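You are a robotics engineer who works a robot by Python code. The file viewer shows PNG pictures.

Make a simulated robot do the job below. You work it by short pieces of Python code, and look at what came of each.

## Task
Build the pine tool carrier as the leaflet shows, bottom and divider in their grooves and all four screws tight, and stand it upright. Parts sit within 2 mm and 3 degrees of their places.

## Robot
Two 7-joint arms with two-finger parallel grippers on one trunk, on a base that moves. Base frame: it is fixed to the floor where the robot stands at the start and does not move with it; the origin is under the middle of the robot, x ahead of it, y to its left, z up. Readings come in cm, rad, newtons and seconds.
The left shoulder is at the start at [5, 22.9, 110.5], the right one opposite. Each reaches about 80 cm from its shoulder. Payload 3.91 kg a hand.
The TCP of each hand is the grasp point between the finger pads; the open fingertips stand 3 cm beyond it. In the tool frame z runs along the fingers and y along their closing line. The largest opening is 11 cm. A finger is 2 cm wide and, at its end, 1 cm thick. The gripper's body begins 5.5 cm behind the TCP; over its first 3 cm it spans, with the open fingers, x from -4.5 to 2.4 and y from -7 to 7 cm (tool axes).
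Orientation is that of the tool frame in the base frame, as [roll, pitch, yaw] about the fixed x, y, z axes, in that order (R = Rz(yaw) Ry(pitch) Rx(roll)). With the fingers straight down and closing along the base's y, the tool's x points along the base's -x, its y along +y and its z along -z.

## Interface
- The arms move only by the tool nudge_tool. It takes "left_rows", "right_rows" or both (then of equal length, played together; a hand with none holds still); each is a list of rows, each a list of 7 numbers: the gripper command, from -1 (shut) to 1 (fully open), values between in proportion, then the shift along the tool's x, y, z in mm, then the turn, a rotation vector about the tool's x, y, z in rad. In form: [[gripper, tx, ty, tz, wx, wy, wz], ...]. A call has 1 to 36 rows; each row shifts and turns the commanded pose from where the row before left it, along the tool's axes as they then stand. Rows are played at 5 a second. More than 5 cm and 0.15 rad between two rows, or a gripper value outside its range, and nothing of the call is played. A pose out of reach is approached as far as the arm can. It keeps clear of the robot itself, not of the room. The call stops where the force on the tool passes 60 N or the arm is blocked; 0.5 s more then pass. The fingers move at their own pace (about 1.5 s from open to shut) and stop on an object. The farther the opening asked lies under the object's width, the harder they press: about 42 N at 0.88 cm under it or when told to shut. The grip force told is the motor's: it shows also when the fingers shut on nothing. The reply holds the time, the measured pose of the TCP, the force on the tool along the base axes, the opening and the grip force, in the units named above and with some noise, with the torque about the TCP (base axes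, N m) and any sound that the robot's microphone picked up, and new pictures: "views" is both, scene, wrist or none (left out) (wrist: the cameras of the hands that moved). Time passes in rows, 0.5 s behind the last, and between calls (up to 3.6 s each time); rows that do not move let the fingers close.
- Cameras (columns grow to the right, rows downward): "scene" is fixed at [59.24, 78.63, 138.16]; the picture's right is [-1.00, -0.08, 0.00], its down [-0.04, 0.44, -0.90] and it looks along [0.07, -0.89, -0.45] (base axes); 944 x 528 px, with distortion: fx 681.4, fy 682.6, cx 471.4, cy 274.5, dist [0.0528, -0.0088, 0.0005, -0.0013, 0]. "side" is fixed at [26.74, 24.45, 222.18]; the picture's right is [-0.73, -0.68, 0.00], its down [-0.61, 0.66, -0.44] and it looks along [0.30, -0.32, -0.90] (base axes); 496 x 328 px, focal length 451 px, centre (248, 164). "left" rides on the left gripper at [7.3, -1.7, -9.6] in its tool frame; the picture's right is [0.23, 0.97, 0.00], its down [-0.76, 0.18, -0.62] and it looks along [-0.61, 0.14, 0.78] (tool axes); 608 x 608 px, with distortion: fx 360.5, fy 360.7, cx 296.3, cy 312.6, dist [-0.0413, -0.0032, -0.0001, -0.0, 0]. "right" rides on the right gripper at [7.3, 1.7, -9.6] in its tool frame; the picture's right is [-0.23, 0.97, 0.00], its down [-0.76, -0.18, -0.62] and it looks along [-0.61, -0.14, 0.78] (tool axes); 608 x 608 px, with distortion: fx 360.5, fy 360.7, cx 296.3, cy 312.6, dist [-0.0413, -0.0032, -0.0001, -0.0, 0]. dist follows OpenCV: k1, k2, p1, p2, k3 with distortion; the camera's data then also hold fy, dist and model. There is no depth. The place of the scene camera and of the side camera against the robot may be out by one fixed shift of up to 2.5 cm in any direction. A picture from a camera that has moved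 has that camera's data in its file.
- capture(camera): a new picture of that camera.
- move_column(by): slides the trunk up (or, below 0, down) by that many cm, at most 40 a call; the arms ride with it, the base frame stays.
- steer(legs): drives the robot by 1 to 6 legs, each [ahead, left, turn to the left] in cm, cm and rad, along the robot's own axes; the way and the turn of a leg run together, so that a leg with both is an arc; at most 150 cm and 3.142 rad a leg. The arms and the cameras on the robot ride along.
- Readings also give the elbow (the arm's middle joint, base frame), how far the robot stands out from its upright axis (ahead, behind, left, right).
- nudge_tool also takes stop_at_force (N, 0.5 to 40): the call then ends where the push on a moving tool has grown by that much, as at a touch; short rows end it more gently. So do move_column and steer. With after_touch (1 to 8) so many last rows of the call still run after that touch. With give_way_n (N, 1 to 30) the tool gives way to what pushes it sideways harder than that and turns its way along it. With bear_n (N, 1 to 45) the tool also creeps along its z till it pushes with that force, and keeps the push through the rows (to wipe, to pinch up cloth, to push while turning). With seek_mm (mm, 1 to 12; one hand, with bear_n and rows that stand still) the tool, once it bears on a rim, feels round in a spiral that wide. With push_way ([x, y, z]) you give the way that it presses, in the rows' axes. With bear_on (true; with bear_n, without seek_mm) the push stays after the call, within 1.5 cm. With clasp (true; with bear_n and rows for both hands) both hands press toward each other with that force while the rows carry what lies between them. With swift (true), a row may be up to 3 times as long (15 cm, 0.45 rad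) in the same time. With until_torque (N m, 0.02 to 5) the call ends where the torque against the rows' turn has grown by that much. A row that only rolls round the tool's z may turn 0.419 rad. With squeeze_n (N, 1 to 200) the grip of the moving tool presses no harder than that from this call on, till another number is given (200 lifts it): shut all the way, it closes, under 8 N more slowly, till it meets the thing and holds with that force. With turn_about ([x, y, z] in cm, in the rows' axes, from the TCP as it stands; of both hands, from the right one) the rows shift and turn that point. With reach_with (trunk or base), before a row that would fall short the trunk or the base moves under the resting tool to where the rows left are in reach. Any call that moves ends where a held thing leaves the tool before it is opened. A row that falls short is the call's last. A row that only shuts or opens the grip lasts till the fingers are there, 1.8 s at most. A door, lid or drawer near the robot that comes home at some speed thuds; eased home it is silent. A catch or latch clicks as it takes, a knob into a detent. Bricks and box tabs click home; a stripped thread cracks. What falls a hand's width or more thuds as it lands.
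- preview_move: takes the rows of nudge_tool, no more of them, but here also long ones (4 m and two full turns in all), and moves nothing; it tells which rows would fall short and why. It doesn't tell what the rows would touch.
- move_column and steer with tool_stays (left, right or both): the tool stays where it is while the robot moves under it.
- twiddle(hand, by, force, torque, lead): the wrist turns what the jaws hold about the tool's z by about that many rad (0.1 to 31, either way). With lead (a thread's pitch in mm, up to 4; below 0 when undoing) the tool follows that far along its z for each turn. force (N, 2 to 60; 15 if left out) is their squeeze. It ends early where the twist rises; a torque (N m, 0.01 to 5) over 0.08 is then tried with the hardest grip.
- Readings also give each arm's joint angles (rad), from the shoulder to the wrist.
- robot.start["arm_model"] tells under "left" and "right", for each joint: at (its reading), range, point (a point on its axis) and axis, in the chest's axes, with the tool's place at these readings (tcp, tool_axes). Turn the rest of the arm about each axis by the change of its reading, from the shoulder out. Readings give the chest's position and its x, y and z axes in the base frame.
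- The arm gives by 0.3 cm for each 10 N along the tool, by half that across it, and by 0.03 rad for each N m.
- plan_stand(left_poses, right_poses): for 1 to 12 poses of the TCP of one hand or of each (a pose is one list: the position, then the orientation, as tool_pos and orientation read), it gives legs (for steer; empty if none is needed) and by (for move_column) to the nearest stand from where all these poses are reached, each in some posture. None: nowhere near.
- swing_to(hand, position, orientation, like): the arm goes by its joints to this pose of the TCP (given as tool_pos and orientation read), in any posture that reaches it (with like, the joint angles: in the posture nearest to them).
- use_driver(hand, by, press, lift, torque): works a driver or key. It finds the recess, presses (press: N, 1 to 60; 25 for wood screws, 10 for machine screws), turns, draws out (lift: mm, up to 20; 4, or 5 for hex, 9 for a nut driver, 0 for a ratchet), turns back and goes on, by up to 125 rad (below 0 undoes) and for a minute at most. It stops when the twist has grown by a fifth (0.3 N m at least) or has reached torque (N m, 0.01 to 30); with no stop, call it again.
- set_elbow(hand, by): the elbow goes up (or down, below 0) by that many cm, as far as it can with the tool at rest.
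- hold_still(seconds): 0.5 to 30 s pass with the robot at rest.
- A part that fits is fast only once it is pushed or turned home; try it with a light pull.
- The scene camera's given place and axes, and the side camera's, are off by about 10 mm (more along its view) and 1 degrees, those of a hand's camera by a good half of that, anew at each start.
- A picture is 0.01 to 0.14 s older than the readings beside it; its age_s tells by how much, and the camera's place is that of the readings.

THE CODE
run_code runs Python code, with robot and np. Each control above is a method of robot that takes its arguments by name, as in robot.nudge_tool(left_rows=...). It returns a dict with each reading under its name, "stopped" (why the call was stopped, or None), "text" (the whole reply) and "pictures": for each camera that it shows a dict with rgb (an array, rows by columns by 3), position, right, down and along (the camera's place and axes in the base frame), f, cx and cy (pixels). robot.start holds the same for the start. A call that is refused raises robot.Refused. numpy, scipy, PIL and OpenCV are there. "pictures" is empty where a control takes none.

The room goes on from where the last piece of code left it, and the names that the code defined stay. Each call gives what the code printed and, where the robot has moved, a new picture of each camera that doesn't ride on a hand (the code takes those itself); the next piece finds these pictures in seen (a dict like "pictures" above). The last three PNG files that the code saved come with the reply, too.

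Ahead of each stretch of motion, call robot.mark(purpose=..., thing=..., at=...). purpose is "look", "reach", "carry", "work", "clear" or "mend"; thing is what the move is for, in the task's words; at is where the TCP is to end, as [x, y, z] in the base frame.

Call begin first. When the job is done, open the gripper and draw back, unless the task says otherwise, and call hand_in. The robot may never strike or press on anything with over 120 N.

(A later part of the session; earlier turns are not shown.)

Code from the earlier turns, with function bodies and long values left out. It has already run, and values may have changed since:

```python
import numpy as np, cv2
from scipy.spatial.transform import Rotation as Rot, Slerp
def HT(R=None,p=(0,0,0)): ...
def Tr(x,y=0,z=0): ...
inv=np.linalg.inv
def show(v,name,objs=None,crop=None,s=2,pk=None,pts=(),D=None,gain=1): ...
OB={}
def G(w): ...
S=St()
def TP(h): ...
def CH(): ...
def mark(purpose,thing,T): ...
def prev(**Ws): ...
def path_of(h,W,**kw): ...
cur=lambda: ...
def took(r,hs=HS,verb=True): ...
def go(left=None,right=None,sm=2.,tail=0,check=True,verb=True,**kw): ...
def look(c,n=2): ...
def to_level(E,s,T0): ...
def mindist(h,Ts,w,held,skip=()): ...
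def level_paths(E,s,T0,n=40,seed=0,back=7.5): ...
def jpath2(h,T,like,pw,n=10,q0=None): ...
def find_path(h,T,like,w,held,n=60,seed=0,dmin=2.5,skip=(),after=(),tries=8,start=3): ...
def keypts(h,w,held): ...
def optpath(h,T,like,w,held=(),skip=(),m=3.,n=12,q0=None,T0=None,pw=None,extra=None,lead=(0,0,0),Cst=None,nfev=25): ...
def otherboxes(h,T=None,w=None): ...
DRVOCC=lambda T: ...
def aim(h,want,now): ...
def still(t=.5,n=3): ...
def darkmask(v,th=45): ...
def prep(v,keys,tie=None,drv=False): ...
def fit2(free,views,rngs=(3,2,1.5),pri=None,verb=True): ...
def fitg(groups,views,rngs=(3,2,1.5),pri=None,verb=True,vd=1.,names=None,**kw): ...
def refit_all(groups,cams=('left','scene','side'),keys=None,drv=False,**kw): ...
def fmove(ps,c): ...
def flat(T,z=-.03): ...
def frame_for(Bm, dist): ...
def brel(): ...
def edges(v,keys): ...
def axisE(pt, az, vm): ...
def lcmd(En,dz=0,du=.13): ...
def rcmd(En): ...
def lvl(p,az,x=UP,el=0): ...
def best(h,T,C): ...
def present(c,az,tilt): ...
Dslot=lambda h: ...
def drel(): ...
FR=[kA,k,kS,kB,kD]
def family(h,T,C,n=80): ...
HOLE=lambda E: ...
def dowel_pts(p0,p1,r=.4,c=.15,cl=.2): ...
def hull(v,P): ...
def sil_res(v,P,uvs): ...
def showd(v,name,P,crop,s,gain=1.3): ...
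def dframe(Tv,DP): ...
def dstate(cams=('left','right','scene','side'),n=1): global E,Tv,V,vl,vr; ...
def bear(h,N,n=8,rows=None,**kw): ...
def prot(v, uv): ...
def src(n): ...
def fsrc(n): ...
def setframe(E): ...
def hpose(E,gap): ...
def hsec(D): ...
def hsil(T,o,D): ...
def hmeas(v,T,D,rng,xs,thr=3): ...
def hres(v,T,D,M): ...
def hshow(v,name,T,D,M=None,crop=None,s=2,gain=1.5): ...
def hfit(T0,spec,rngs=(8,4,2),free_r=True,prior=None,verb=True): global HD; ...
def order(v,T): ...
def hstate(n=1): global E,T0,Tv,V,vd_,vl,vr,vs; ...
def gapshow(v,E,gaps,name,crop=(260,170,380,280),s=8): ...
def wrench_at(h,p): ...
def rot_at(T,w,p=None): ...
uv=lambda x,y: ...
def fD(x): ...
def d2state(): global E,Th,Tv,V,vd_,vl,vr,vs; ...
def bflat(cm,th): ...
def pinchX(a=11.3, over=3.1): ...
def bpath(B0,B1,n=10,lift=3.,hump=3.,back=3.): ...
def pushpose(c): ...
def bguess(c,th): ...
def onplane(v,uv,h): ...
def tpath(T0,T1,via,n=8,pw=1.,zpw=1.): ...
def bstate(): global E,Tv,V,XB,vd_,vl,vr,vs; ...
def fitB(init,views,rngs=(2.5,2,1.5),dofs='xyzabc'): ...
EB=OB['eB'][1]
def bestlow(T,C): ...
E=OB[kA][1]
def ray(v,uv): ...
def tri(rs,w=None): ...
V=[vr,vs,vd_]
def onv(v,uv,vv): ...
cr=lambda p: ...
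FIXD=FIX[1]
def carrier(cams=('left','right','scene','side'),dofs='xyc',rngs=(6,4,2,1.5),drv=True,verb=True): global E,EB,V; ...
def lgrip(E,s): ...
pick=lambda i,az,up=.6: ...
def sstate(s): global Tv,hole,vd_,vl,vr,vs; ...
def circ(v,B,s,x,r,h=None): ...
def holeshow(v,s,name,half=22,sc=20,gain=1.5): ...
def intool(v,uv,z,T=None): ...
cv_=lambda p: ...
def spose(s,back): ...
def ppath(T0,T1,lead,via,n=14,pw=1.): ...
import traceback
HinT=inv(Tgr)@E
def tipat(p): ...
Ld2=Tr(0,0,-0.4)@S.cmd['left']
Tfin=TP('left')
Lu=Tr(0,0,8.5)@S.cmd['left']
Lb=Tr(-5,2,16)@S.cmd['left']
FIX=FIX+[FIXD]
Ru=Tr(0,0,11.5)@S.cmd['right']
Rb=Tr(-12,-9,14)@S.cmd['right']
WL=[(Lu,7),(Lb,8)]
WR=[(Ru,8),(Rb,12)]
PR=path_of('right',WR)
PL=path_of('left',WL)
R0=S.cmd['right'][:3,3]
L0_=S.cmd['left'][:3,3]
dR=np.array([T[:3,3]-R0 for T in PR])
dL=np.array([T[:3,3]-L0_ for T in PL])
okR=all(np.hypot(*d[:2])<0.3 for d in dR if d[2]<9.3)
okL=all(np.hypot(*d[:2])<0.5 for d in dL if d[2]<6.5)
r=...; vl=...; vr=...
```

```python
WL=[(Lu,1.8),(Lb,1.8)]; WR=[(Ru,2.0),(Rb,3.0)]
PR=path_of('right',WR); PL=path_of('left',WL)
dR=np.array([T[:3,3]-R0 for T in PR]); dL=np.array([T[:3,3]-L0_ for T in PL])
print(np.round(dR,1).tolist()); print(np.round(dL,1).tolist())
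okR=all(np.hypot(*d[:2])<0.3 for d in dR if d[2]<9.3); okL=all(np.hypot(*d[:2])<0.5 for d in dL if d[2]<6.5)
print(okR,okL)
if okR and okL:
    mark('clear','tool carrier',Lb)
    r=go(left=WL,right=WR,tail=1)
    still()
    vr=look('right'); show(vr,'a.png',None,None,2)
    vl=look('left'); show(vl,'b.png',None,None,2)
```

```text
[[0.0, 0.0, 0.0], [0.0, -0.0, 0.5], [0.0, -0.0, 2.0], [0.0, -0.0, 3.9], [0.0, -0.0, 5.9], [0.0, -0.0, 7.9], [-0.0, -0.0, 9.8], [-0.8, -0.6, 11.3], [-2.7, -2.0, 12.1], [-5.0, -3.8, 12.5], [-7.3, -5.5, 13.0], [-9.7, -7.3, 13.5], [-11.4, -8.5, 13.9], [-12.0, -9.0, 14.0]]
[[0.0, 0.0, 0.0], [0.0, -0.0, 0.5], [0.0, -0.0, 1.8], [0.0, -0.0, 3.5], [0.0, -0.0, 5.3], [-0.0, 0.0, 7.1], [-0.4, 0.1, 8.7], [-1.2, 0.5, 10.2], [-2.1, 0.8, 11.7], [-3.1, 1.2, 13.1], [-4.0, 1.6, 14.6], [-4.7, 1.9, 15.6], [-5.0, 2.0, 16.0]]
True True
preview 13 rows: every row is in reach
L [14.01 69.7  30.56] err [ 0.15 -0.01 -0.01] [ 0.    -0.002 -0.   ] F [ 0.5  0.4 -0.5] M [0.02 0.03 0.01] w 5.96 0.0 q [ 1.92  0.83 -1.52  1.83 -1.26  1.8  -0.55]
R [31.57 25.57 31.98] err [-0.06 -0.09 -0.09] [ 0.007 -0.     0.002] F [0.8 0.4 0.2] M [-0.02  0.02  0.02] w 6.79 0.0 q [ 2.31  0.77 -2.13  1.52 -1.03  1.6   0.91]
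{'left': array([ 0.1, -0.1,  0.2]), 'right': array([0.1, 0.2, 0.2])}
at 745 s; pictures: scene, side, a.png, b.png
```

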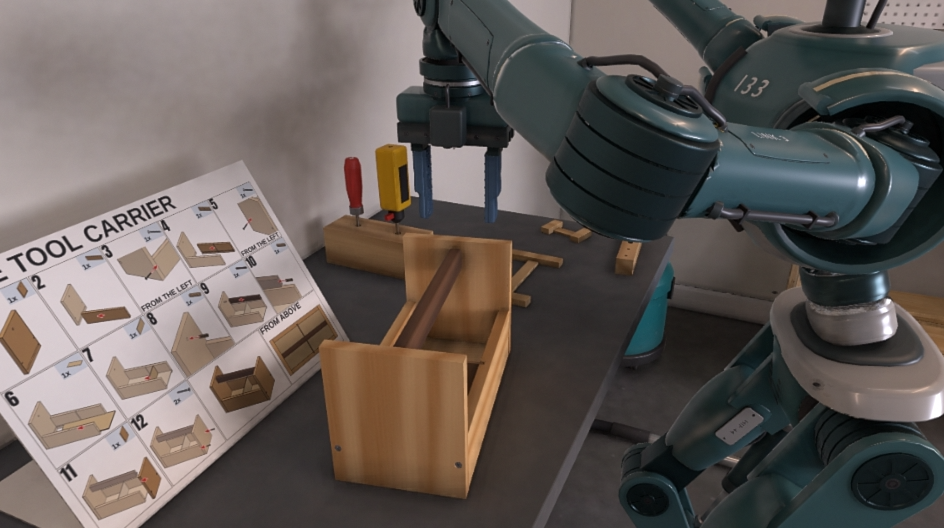

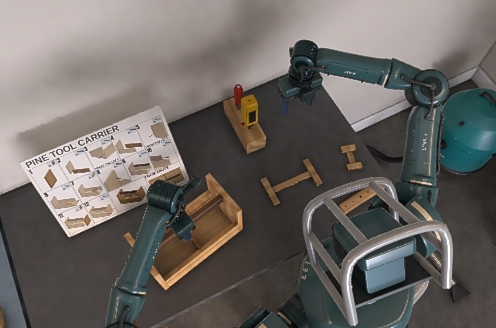

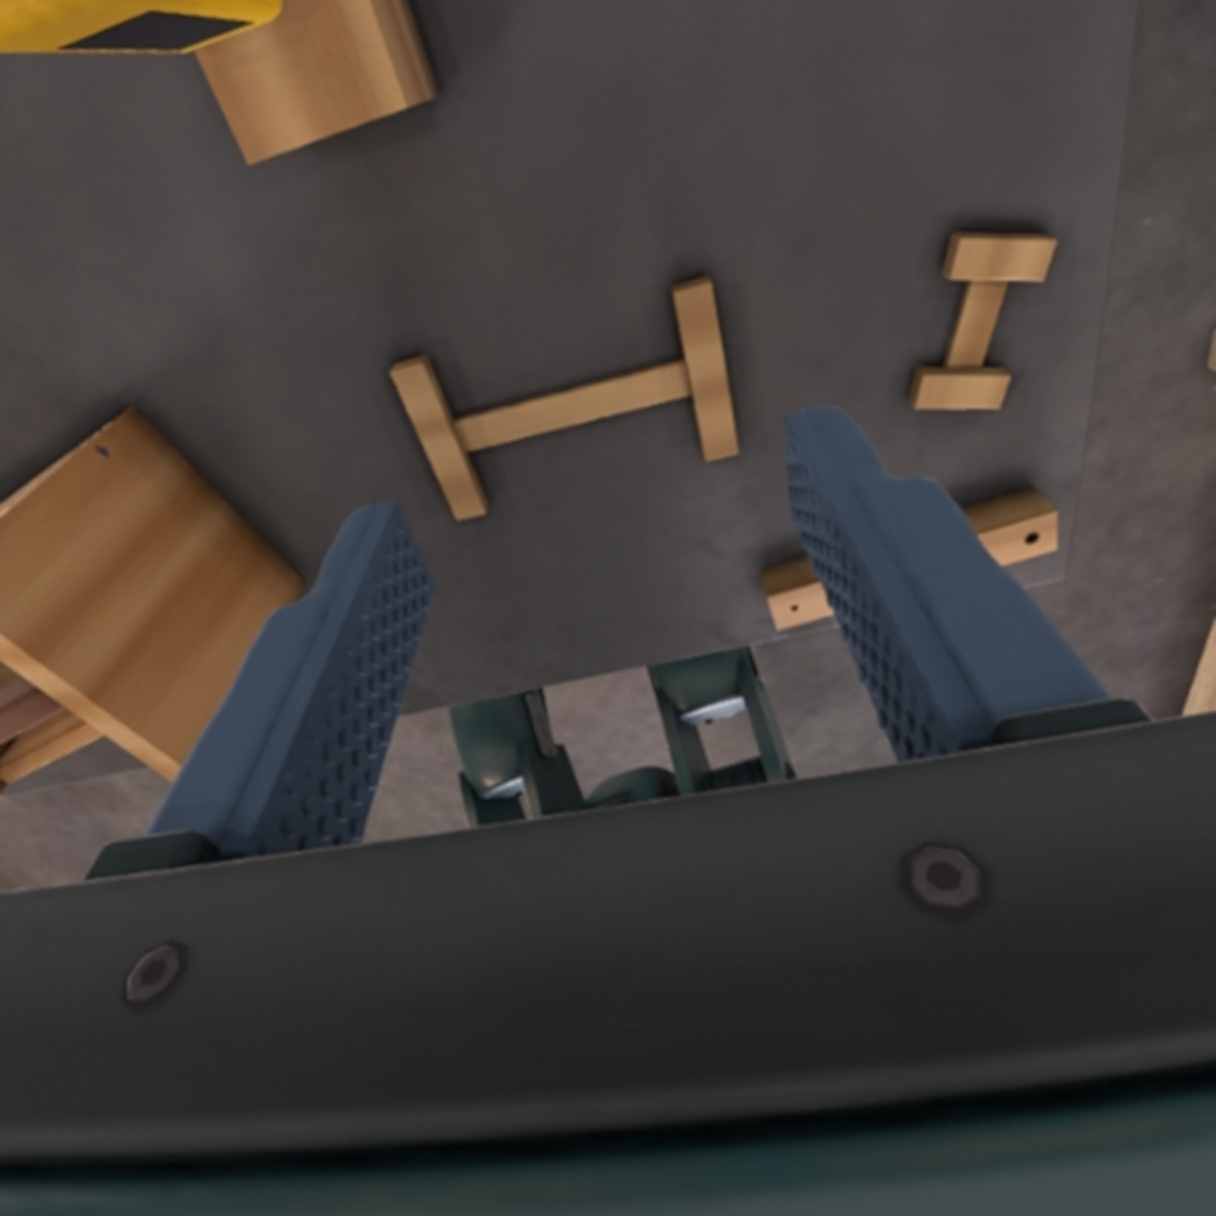

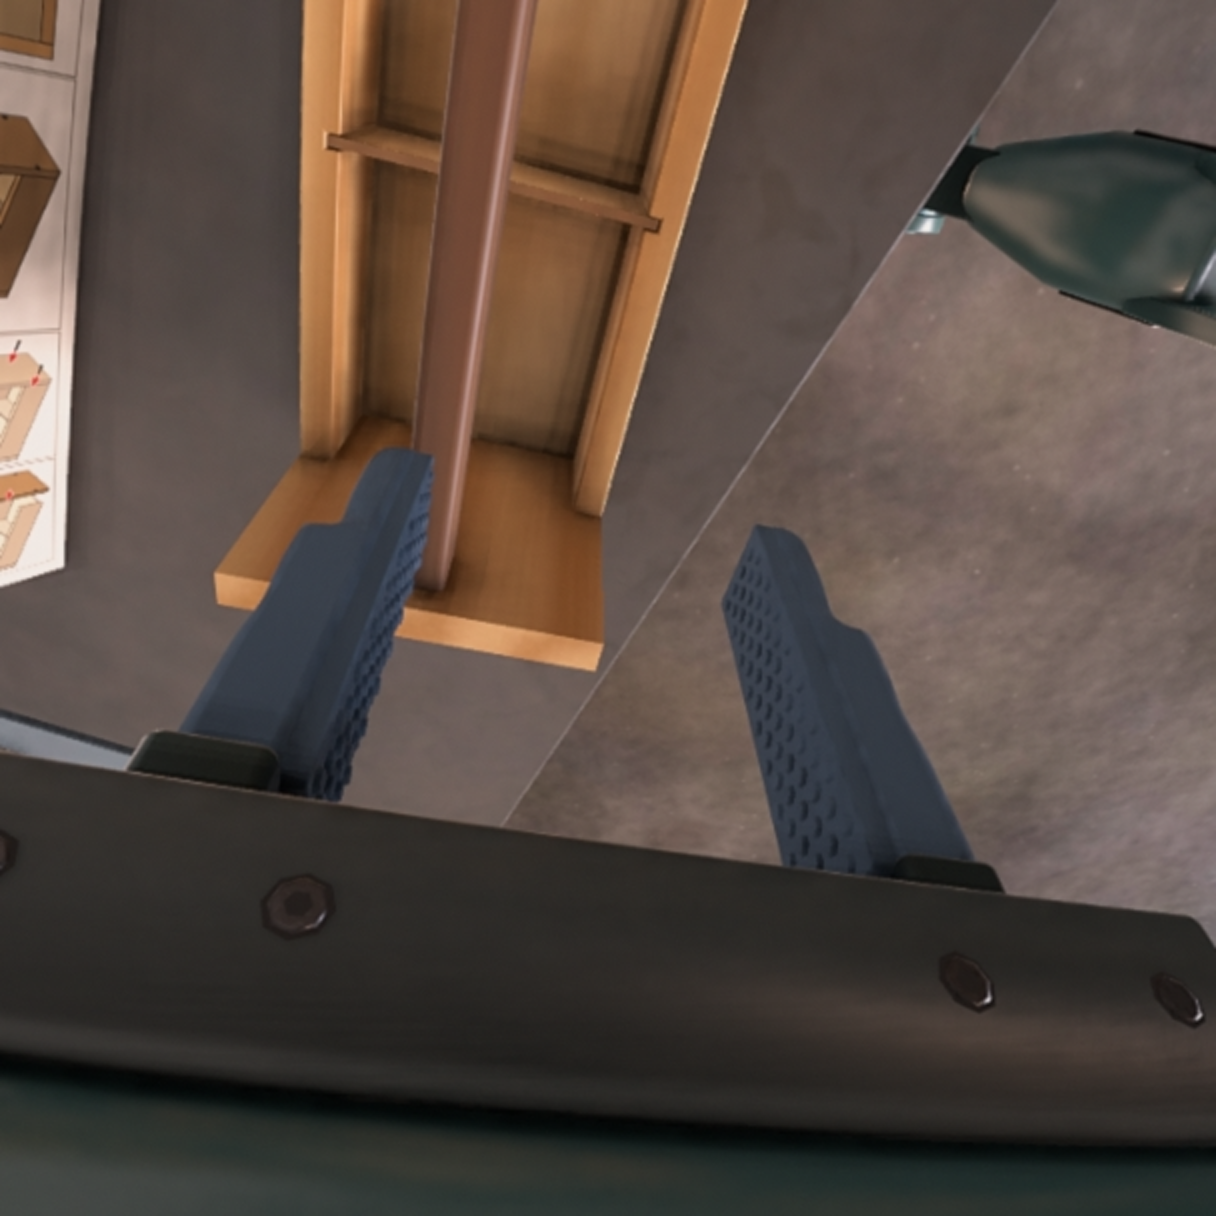

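```python
from PIL import Image
import cv2
p0=robot.start['pictures']
sc=robot.capture(camera='scene')['pictures']['scene']['rgb']; sd=robot.capture(camera='side')['pictures']['side']['rgb']
a=np.hstack([p0['scene']['rgb'][120:360,290:690],sc[120:360,290:690]])
b=np.hstack([p0['side']['rgb'][50:290,20:420],sd[50:290,20:420]])
Image.fromarray(cv2.resize(np.vstack([a,b]),None,fx=2,fy=2,interpolation=cv2.INTER_CUBIC)).save('a.png')
Enew=Tfin@HinT; Enew=HT(Rot.from_euler('z',np.arctan2(Enew[1,0],Enew[0,0])).as_matrix(),[Enew[0,3],Enew[1,3],E[2,3]])
Dm=Enew@inv(E)
for kk in FR+['han','eB']: OB[kk]=(OB[kk][0],Dm@OB[kk][1])
E=Dm@E; EB=Dm@EB
try:
    carrier(cams=('left','right','scene','side'),drv=False)
    show(V[2],'b.png',cur(),(280,210,560,510),4,gain=1.2)
    show(V[0],'c.png',cur(),(90,0,400,350),3.4)
except Exception: traceback.print_exc()
```

```text
fit [('left', 396, 0.17), ('right', 115, 0.21), ('scene', 318, 0.15), ('side', 99, 0.22)]
eA10 [15.821 81.216 -0.03 ] -77.18 up [0. 0. 1.]
   sd xyc [0.011 0.014 0.001]
at 745 s; pictures: a.png, b.png, c.png
```

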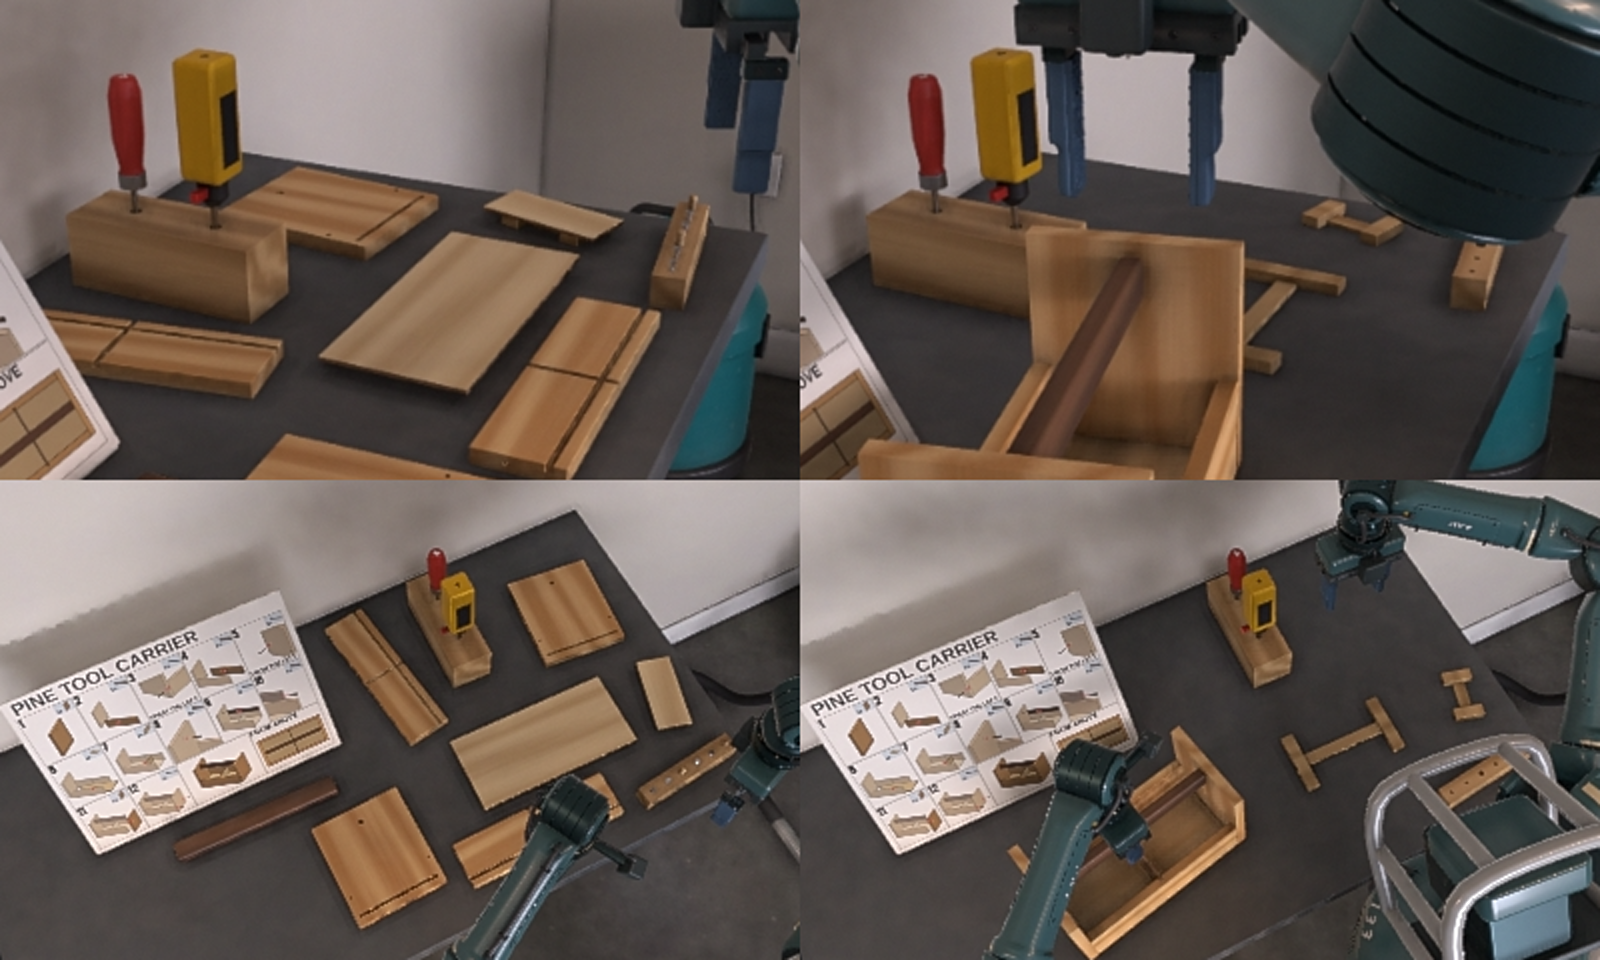

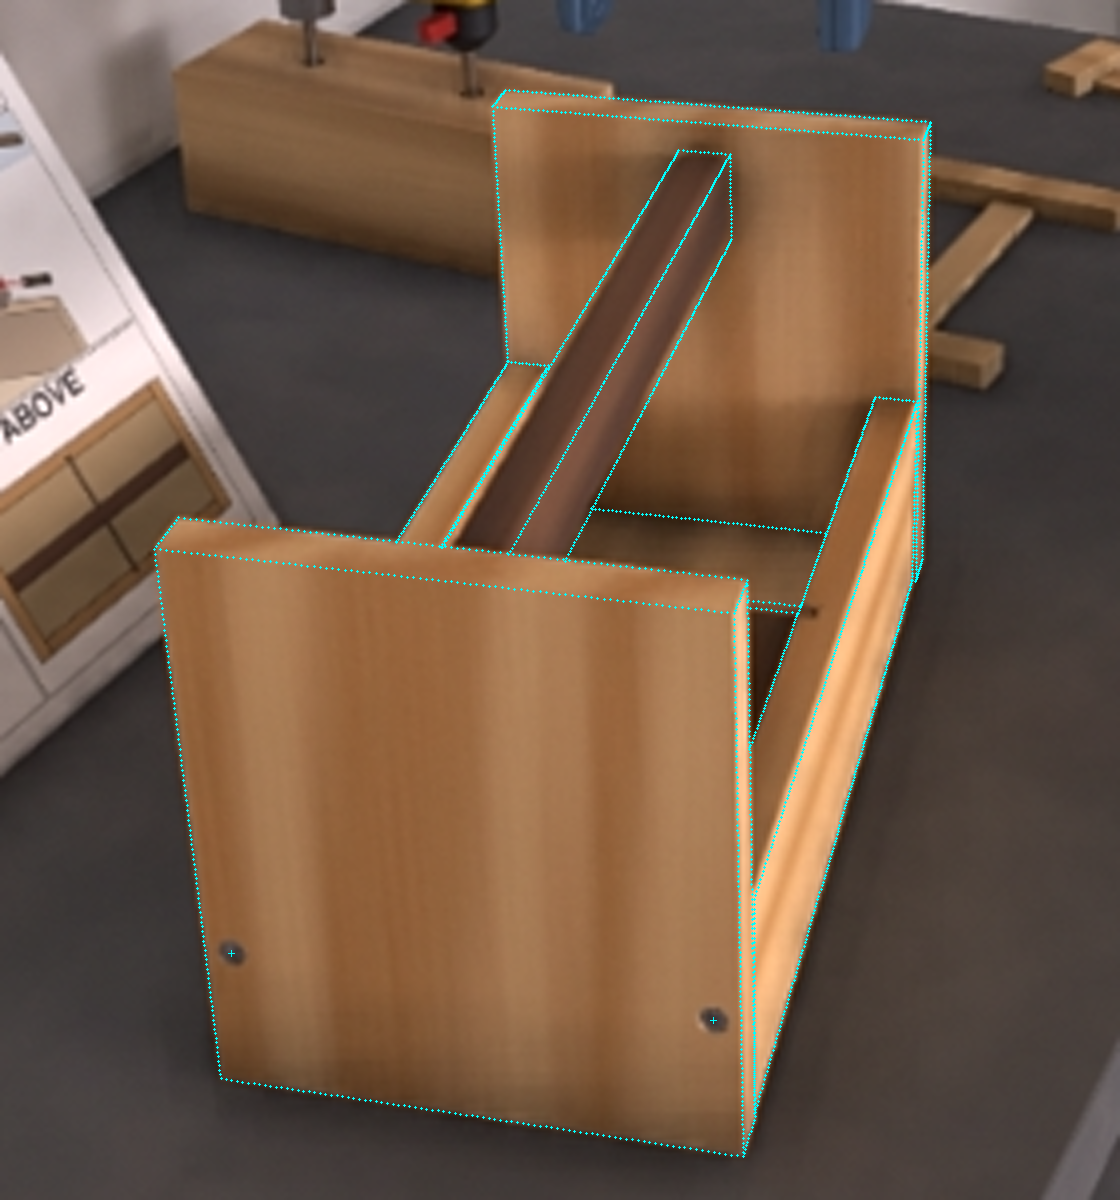

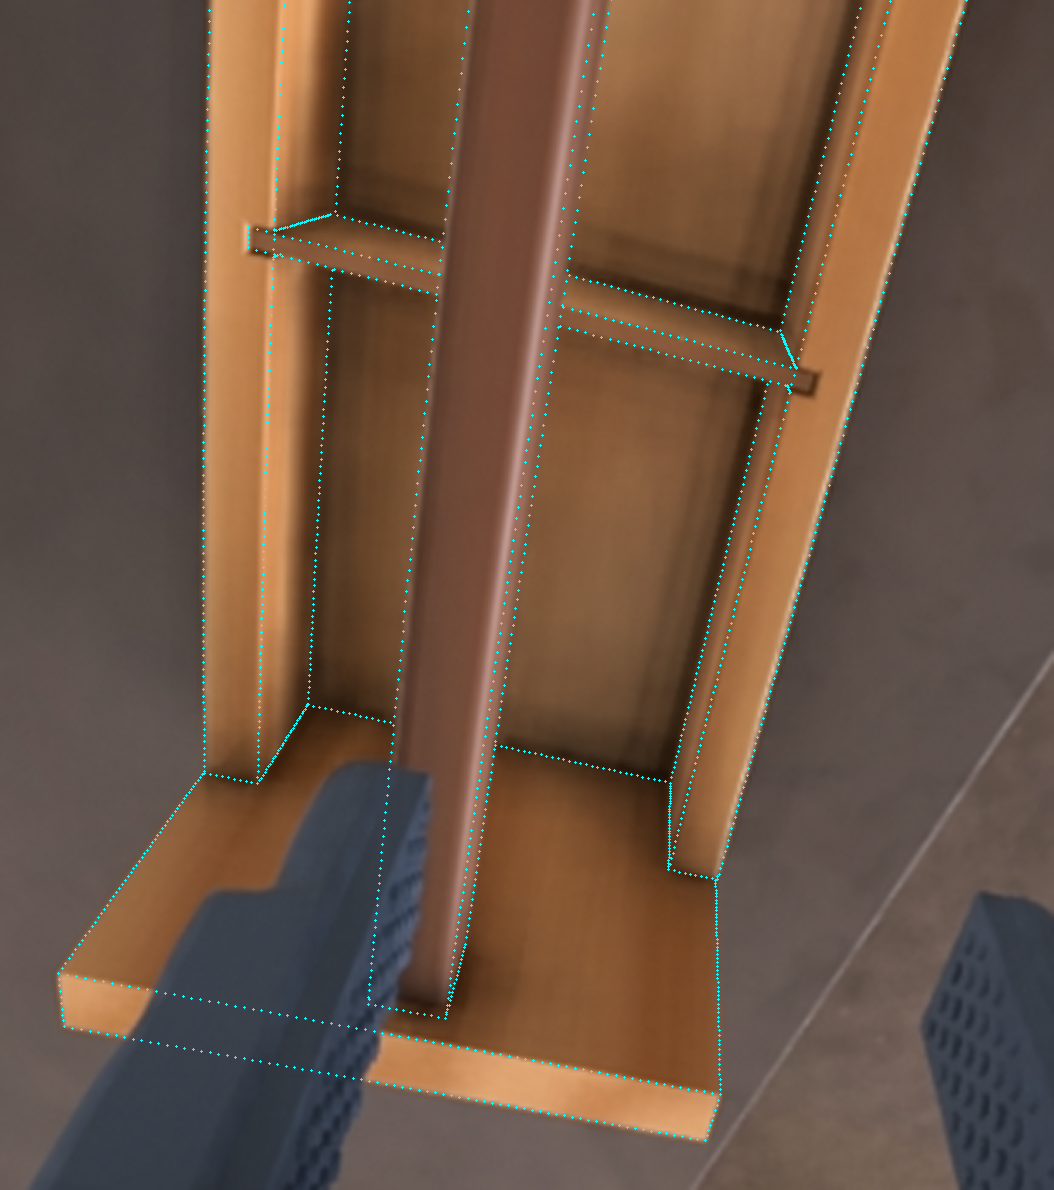

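Request:
hand_in()

```text
Handed in.
```

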